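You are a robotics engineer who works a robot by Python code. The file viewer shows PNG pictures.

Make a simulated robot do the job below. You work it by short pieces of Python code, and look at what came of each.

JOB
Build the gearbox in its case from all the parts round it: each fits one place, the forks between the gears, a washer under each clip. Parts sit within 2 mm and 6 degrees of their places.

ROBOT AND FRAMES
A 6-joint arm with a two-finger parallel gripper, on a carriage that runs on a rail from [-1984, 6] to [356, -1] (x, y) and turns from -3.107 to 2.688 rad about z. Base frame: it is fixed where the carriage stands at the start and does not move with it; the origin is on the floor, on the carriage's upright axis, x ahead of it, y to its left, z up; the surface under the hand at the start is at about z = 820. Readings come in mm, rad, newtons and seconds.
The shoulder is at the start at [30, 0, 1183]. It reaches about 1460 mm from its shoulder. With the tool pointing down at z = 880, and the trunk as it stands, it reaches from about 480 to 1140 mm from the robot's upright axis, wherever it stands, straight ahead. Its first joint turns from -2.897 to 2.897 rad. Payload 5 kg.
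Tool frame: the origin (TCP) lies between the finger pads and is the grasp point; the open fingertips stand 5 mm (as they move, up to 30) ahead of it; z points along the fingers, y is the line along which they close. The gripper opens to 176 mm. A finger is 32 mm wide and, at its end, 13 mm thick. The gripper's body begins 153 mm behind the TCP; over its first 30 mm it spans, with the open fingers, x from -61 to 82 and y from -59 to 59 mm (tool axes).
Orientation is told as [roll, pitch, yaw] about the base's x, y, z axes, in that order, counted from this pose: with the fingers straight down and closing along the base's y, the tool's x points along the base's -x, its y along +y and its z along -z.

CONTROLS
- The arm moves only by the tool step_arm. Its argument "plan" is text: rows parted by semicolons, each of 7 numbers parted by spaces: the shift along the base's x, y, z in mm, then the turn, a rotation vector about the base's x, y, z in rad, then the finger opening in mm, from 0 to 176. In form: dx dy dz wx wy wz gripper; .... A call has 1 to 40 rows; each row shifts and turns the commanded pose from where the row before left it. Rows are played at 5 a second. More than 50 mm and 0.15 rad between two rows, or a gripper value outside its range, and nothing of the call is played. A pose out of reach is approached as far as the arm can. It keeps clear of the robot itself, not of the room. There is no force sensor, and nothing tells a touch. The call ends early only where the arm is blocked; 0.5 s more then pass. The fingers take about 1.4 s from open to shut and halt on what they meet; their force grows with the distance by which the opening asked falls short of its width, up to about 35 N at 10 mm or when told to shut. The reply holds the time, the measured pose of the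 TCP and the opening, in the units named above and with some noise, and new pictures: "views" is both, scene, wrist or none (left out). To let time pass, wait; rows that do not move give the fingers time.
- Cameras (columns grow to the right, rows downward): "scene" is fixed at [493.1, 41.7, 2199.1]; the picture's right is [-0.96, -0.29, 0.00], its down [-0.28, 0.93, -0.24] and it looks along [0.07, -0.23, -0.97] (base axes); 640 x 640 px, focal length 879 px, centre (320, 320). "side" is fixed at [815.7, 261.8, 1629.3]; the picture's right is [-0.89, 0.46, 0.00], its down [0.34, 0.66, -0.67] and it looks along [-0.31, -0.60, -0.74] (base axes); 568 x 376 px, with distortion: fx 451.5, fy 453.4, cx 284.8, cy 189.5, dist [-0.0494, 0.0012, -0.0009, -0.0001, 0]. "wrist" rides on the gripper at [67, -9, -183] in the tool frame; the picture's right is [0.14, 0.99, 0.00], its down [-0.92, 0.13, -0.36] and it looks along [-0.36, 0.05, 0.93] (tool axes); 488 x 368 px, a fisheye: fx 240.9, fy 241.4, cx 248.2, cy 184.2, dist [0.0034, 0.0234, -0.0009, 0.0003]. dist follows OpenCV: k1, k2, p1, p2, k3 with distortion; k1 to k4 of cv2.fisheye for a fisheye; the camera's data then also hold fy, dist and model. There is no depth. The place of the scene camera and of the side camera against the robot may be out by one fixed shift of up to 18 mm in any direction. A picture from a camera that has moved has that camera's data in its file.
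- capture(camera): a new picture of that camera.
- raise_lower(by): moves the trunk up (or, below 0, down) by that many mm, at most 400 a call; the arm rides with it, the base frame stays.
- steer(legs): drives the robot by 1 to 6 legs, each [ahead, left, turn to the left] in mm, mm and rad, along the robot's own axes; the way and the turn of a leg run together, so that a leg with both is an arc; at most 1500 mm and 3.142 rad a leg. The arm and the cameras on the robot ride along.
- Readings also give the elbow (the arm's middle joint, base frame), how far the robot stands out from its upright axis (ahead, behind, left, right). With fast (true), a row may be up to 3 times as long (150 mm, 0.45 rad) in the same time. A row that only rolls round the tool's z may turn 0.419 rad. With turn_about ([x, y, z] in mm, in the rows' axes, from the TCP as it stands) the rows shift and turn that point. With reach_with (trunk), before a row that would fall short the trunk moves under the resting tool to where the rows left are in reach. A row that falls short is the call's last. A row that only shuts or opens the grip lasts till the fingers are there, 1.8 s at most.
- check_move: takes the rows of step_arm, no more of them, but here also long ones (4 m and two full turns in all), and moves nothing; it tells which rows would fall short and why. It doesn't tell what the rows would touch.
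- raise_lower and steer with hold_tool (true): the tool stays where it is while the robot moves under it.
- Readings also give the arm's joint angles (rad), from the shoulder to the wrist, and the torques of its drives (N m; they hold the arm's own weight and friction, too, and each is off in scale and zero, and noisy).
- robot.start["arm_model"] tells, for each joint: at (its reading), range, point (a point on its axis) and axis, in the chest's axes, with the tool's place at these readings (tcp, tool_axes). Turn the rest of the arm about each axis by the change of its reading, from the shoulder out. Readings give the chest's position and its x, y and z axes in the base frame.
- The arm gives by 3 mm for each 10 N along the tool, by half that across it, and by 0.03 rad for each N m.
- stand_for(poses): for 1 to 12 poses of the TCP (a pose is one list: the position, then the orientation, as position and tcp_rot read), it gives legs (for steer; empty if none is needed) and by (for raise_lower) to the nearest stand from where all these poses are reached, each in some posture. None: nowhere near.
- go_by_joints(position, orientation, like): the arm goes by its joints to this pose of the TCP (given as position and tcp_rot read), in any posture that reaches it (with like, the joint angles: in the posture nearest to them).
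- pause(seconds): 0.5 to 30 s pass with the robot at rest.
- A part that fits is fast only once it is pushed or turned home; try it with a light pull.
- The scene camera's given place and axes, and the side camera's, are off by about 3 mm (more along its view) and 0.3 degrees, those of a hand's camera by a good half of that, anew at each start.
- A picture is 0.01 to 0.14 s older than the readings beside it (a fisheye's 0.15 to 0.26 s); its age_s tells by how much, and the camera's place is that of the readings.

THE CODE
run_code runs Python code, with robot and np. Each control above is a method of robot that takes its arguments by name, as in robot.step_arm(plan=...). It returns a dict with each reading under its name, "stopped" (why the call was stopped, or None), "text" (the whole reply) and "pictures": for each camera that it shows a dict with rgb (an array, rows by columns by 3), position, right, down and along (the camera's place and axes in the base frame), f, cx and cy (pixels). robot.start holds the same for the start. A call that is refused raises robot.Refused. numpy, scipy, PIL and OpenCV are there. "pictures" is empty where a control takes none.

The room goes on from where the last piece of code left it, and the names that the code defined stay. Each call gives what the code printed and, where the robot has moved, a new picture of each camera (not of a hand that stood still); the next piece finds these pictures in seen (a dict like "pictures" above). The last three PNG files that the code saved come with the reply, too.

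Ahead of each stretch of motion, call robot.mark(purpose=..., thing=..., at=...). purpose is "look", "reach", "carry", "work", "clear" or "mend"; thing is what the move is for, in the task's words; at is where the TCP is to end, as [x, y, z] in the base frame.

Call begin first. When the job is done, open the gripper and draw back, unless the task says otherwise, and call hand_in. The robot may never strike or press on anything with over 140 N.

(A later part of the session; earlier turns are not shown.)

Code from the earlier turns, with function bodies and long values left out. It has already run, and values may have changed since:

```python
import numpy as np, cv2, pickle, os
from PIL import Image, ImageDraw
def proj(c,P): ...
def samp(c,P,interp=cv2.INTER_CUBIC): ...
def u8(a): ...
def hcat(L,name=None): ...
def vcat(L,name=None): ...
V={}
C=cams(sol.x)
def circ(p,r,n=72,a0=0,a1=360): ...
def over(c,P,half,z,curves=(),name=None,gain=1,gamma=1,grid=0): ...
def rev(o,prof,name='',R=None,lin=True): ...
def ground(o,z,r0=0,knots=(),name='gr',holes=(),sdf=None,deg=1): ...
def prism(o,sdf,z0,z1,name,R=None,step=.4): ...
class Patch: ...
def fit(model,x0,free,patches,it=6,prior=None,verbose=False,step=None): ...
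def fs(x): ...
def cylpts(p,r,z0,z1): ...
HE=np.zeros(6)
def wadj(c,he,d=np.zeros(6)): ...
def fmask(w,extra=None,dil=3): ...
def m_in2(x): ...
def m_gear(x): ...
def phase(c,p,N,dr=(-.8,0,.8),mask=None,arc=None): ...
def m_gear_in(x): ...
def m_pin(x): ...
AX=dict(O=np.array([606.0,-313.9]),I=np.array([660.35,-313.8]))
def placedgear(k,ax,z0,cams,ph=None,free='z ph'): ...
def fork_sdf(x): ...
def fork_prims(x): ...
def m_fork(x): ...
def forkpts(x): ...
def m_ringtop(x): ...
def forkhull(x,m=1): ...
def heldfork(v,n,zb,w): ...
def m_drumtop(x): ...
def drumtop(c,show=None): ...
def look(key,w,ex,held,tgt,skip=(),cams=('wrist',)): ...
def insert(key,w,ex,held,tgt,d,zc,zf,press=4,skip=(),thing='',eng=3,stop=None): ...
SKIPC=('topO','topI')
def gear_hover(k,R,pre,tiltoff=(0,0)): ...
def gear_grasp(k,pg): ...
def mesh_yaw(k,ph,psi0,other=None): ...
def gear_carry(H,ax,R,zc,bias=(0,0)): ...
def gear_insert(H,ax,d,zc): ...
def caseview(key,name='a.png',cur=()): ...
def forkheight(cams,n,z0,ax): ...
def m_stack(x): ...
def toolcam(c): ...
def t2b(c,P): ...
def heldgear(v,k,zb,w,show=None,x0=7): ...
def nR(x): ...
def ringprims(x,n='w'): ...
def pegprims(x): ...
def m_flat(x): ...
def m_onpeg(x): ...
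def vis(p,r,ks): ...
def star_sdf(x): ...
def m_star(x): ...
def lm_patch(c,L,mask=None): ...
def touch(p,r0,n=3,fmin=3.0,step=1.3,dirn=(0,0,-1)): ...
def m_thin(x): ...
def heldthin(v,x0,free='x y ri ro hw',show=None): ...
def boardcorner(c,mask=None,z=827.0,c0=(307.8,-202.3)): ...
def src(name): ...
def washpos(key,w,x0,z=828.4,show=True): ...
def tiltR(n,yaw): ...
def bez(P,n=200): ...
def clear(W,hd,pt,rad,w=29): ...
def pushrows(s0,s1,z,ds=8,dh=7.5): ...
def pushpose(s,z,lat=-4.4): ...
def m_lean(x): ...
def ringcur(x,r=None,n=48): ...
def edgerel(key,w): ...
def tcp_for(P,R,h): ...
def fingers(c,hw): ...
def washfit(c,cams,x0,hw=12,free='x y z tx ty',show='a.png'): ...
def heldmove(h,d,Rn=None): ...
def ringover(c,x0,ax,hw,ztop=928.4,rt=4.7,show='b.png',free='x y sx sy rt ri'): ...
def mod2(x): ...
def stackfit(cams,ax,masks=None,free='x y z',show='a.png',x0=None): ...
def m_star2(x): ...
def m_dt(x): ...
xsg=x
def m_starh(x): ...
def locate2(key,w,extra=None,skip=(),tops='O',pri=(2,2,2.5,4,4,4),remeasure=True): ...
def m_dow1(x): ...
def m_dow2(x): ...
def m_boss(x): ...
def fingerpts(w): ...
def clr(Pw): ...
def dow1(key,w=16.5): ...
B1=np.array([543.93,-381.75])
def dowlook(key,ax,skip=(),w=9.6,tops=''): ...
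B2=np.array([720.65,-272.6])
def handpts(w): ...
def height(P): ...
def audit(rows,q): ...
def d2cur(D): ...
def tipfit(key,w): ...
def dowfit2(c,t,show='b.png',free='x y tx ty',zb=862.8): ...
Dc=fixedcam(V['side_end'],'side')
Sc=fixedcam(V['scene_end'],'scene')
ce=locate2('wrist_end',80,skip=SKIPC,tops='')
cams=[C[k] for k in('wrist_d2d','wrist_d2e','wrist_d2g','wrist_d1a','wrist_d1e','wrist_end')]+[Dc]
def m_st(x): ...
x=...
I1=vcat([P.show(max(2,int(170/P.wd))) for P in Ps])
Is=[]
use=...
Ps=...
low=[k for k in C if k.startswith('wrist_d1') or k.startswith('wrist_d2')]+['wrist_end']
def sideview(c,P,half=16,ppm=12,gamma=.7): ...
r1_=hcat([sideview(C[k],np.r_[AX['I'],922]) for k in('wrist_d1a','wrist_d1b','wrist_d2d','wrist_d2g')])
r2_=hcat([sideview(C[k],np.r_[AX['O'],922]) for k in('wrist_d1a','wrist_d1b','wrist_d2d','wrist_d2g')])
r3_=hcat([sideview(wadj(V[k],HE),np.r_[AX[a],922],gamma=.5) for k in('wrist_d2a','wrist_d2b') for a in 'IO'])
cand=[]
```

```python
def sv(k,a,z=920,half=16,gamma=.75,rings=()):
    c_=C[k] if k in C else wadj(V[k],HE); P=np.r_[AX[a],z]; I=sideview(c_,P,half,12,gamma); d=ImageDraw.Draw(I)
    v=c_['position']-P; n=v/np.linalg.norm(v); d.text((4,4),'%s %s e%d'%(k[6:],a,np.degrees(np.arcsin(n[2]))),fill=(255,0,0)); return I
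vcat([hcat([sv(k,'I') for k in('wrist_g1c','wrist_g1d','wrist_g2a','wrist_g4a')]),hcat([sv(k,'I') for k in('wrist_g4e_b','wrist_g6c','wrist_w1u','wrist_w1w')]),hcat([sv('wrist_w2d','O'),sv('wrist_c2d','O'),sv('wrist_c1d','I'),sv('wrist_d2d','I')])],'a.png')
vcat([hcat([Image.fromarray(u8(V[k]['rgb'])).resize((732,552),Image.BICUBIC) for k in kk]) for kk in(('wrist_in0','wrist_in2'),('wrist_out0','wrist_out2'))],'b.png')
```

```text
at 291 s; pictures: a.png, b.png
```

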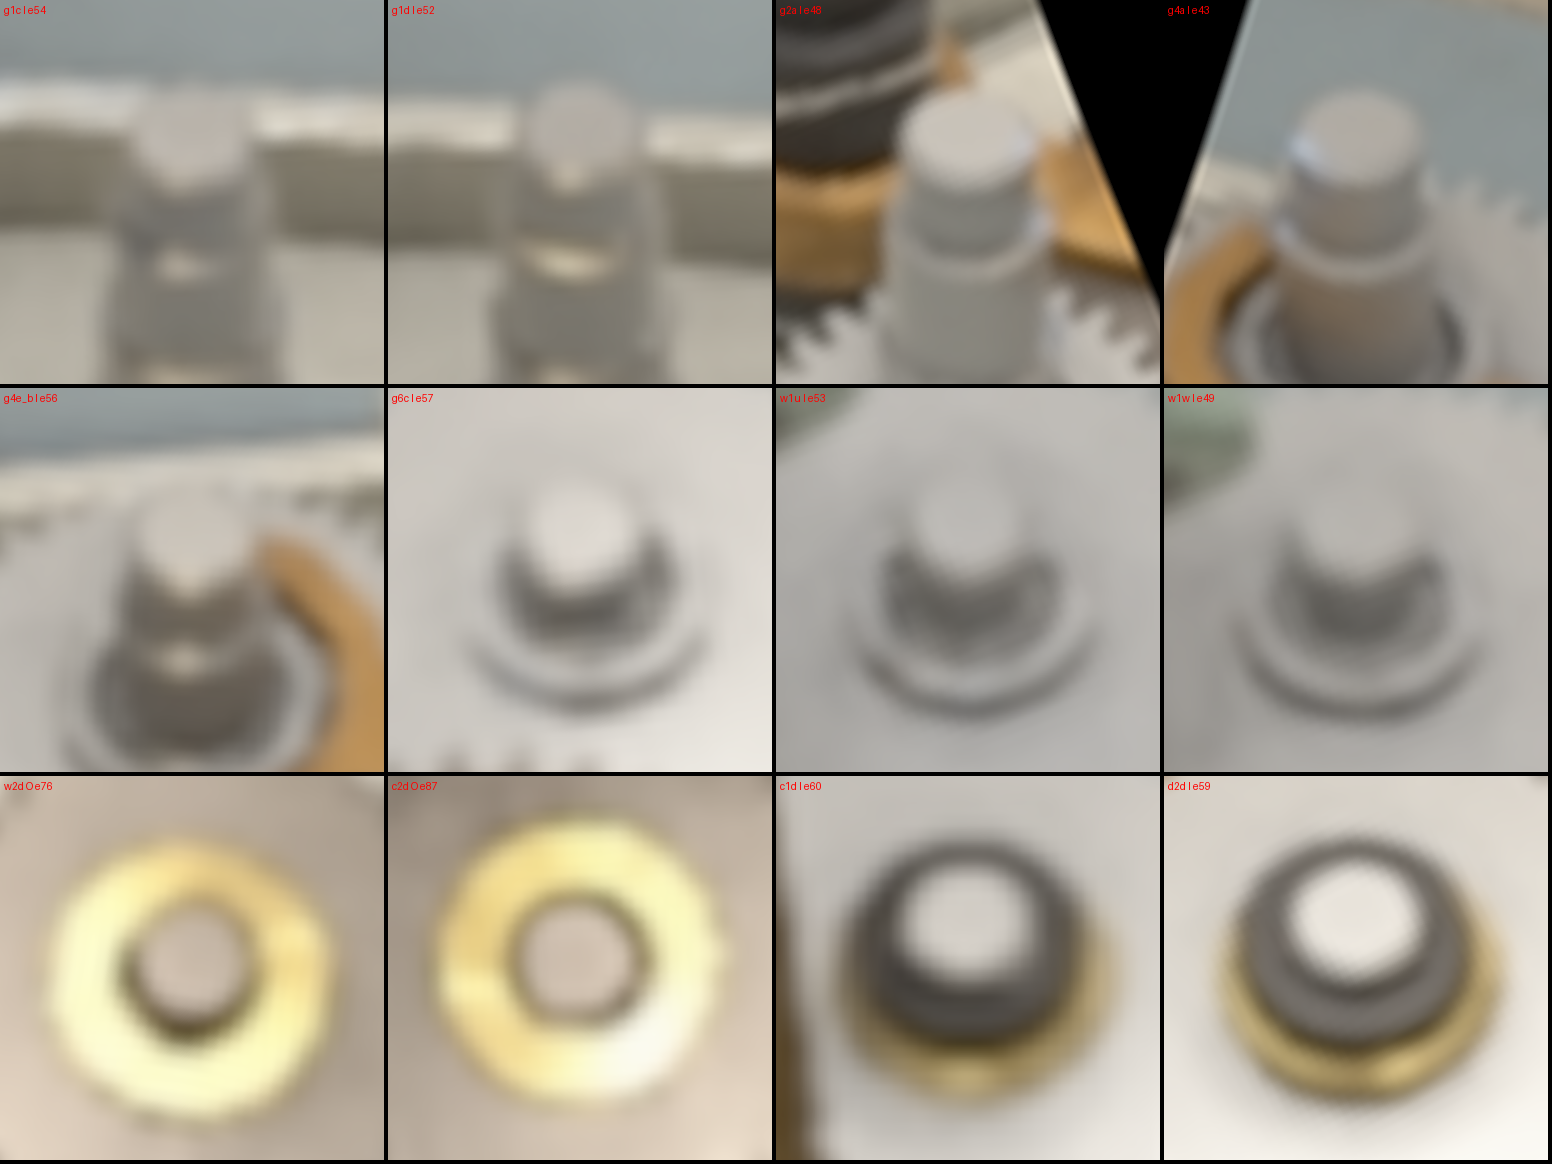

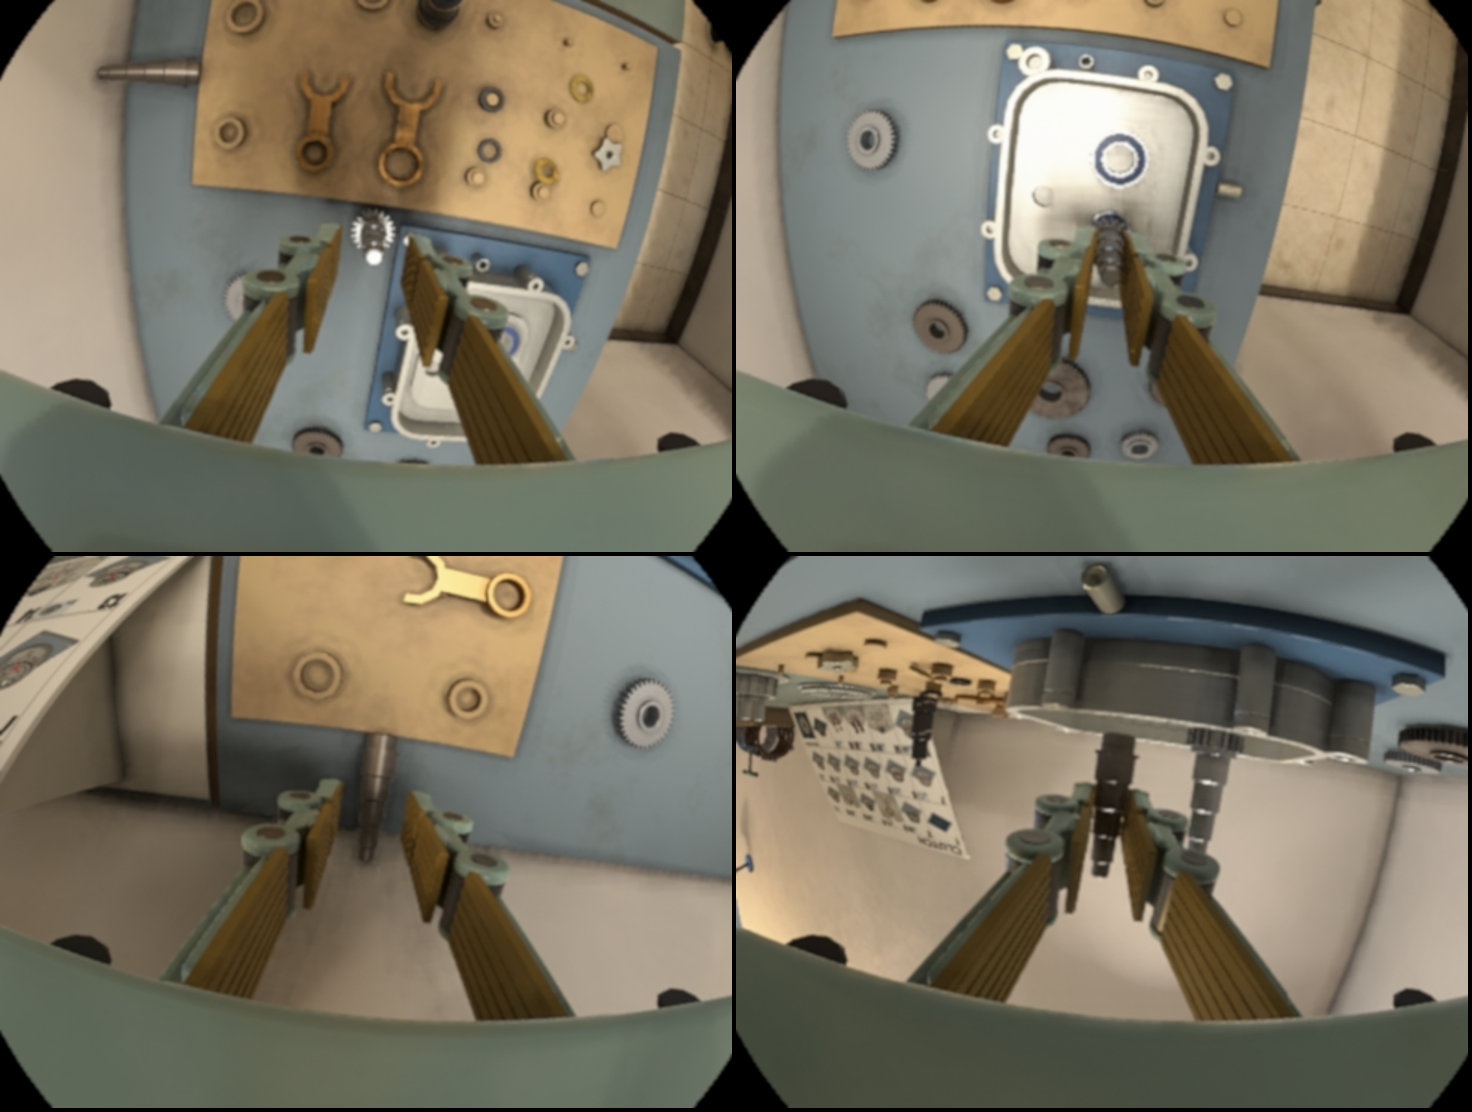

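```python
def m_hub(x):
    return rev([x['sx'],x['sy'],x['sz']],[(0,0),(4.9,0),(4.9,-12)],'top')+rev([x['sx'],x['sy'],x['zs']],[(4.9,0),(6.4,0),(6.4,-5)],'sh')+rev([x['hx'],x['hy'],x['hz']],[(x['hi'],-5),(x['hi'],0),(x['hr'],0),(x['hr'],-x['hh'])],'hub')+ground(AX['I'],x['hz']-x['hh'],0,[(x['hr'],4)],deg=1)
y=dict(sx=660.35,sy=-313.8,sz=928.2,zs=918,hx=660.35,hy=-313.8,hz=918,hi=7.3,hr=10.2,hh=3)
for i in range(2):
    Ps=[Patch(C[k],np.r_[circ([*AX['I'],928.4],6),circ([*AX['I'],916],13)],pad=1) for k in('wrist_g6c','wrist_g6d','wrist_g6e_b','wrist_w1u','wrist_w1v','wrist_w1w')]; y=fit(m_hub,y,'sx sy sz zs hx hy hz hi hr hh',Ps,it=6)
print('hub',fs(y)); I0=vcat([P.show(5,gamma=.8) for P in Ps[::2]])
def m_bare(x): return rev([x['sx'],x['sy'],x['sz']],[(0,0),(x['r1'],0),(x['r1'],x['zs']-x['sz']),(x['r2'],x['zs']-x['sz']),(x['r2'],-26)],'top')+ground(AX['I'],880,0,[],deg=2)
y=dict(sx=660.35,sy=-313.8,sz=928.2,zs=918,r1=5,r2=6.5)
Ps=[Patch(C[k],np.r_[circ([*AX['I'],928.4],5),circ([*AX['I'],914],6.5)],pad=0) for k in('wrist_g2a','wrist_g4a','wrist_g2d','wrist_g4d','wrist_g1d')]; y=fit(m_bare,y,'sx sy sz zs r1 r2',Ps,it=8); print('bare',fs(y))
Is=[]
for k,use in(('I',['wrist_d1a','wrist_d2d','wrist_d2g','wrist_c1d','wrist_c1j']),('O',['wrist_d1a','wrist_d1b','wrist_d2d','wrist_d2g','wrist_sd'])):
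    def mod(x): return ringprims(x)+rev([x['sx'],x['sy'],x['sz']],[(0,0),(4.9,0),(4.9,-10)],'top')+rev([x['wx'],x['wy'],x['wz']],[(5,0),(x['wr'],0),(x['wr'],-x['hw'])],'wa')+rev([x['sx'],x['sy'],918],[(0,0),(10.2,0),(10.2,-3)],'hub')+ground(AX[k],915,0,[(11,4)],deg=1)
    for z0,h0,wz0,hw0 in((924.4,2.5,920,1.8),(924.4,3.5,921,3)):
        y=dict(x=AX[k][0],y=AX[k][1],z=z0,h=h0,ri=5.9,ro=9.9,sx=AX[k][0],sy=AX[k][1],sz=928.2,wx=AX[k][0],wy=AX[k][1],wz=wz0,hw=hw0,wr=11.9,tx=0,ty=0)
        for i in range(2):
            Ps=[Patch(C[k_],np.r_[circ([*AX[k],928.4],6),circ([*AX[k],918],13)],pad=1,mask=fmask(V[k_]['r']['width'],dil=1)|(k_=='wrist_d1a' and k=='I')) for k_ in use]; y=fit(mod,y,'x y z h ro sx sy sz wx wy wz hw wr',Ps,it=6)
        print(k,fs(y))
    Is.append(vcat([P.show(5,gamma=.8) for P in Ps]))
hcat([I0]+Is,'a.png')
```

```text
hub sx=660.65(0.06) sy=-314.12(0.05) sz=926.12(0.10) zs=921.17(0.14) hx=660.89(0.04) hy=-314.22(0.05) hz=916.52(0.12) hi=8.01(0.07) hr=10.12(0.05) hh=2.08(0.18) rms[4.5, 4.7, 4.4, 4.1, 3.6, 3.4]
bare sx=660.77(0.04) sy=-314.06(0.04) sz=926.47(0.06) zs=917.30(0.10) r1=5.13(0.03) r2=7.68(0.10) rms[6.4, 5.1, 7.2, 6.5, 4.9]
I x=660.39(0.03) y=-313.82(0.03) z=925.11(0.08) h=3.49(0.16) ro=9.65(0.03) sx=660.48(0.03) sy=-313.74(0.03) sz=928.11(0.06) wx=660.10(0.05) wy=-313.71(0.04) wz=919.97(0.14) hw=0.94(0.21) wr=11.84(0.05) rms[6.8, 5.8, 7.0, 4.6, 6.4]
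I x=660.38(0.03) y=-313.82(0.03) z=925.09(0.08) h=3.47(0.17) ro=9.66(0.03) sx=660.48(0.03) sy=-313.75(0.03) sz=928.13(0.06) wx=660.11(0.05) wy=-313.68(0.04) wz=920.01(0.14) hw=1.13(0.20) wr=11.80(0.05) rms[6.8, 5.7, 7.0, 4.6, 6.4]
O x=606.40(0.04) y=-313.52(0.03) z=924.80(0.07) h=3.17(0.12) ro=9.77(0.03) sx=606.23(0.07) sy=-313.46(0.04) sz=926.89(0.11) wx=606.14(0.08) wy=-314.36(0.06) wz=919.98(0.15) hw=1.12(0.21) wr=11.95(0.06) rms[4.2, 4.1, 3.3, 4.1, 7.0]
O x=606.39(0.04) y=-313.53(0.03) z=924.80(0.07) h=3.16(0.12) ro=9.77(0.03) sx=606.19(0.08) sy=-313.47(0.05) sz=926.83(0.11) wx=606.14(0.08) wy=-314.36(0.06) wz=920.05(0.15) hw=1.25(0.21) wr=11.92(0.06) rms[4.2, 4.0, 3.3, 4.0, 7.0]
at 291 s; pictures: a.png
```

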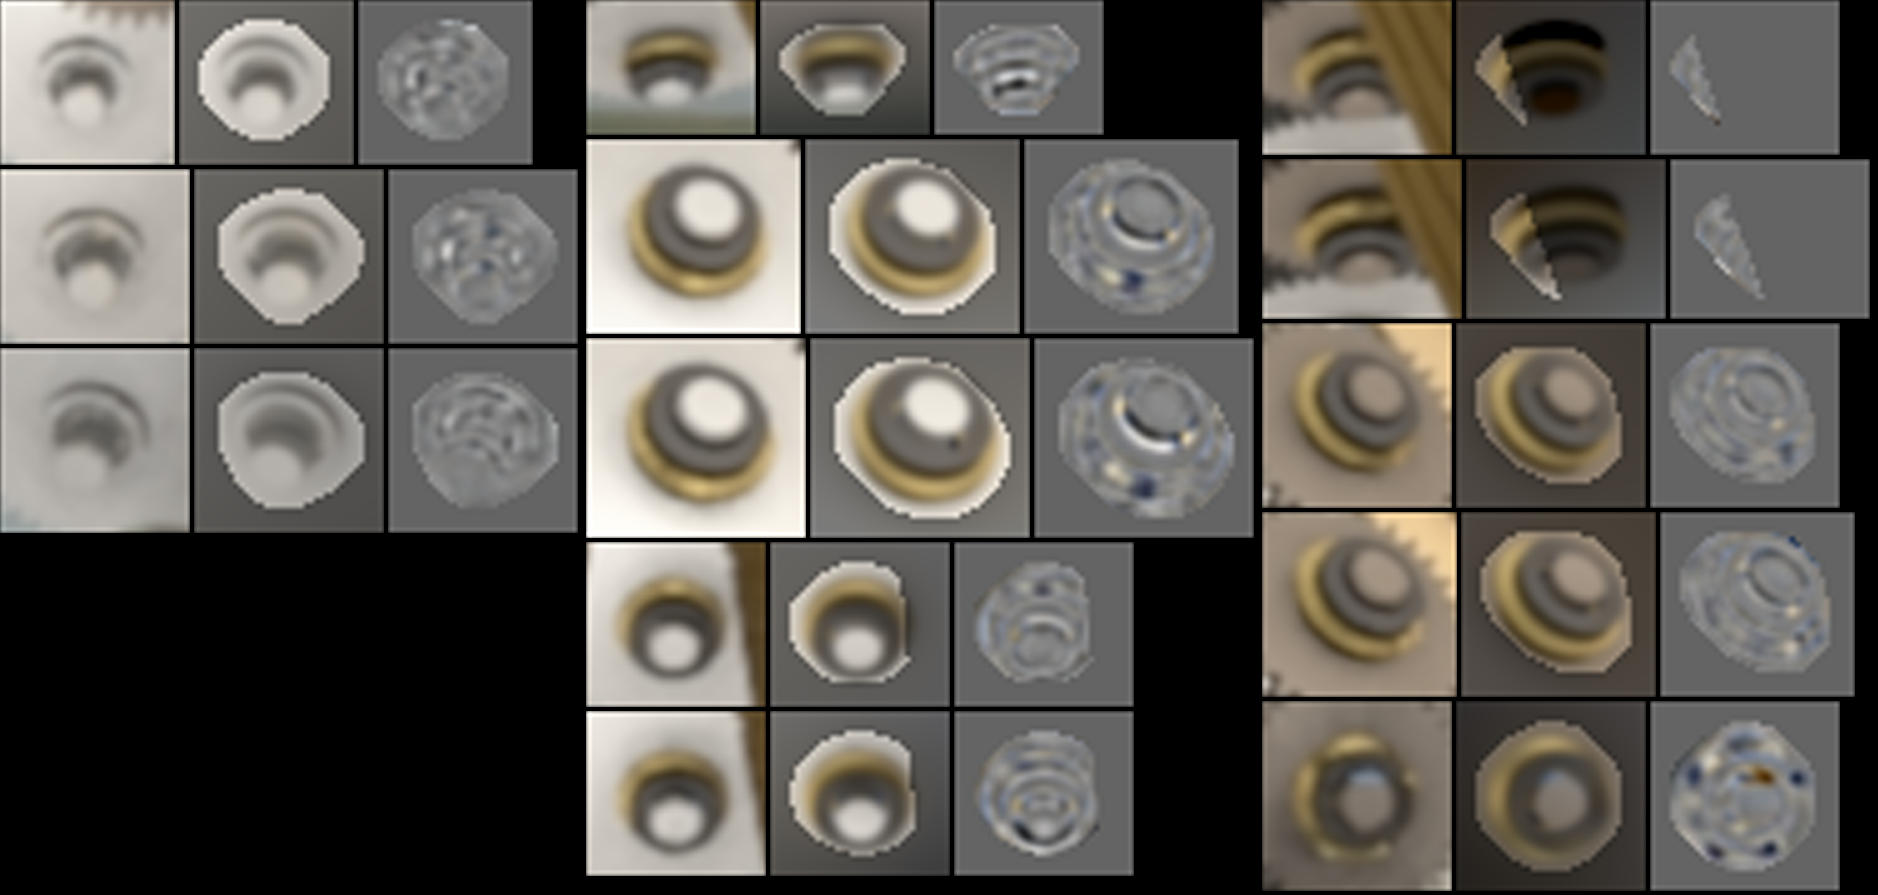

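Request:
hand_in()

```text
Handed in.
```

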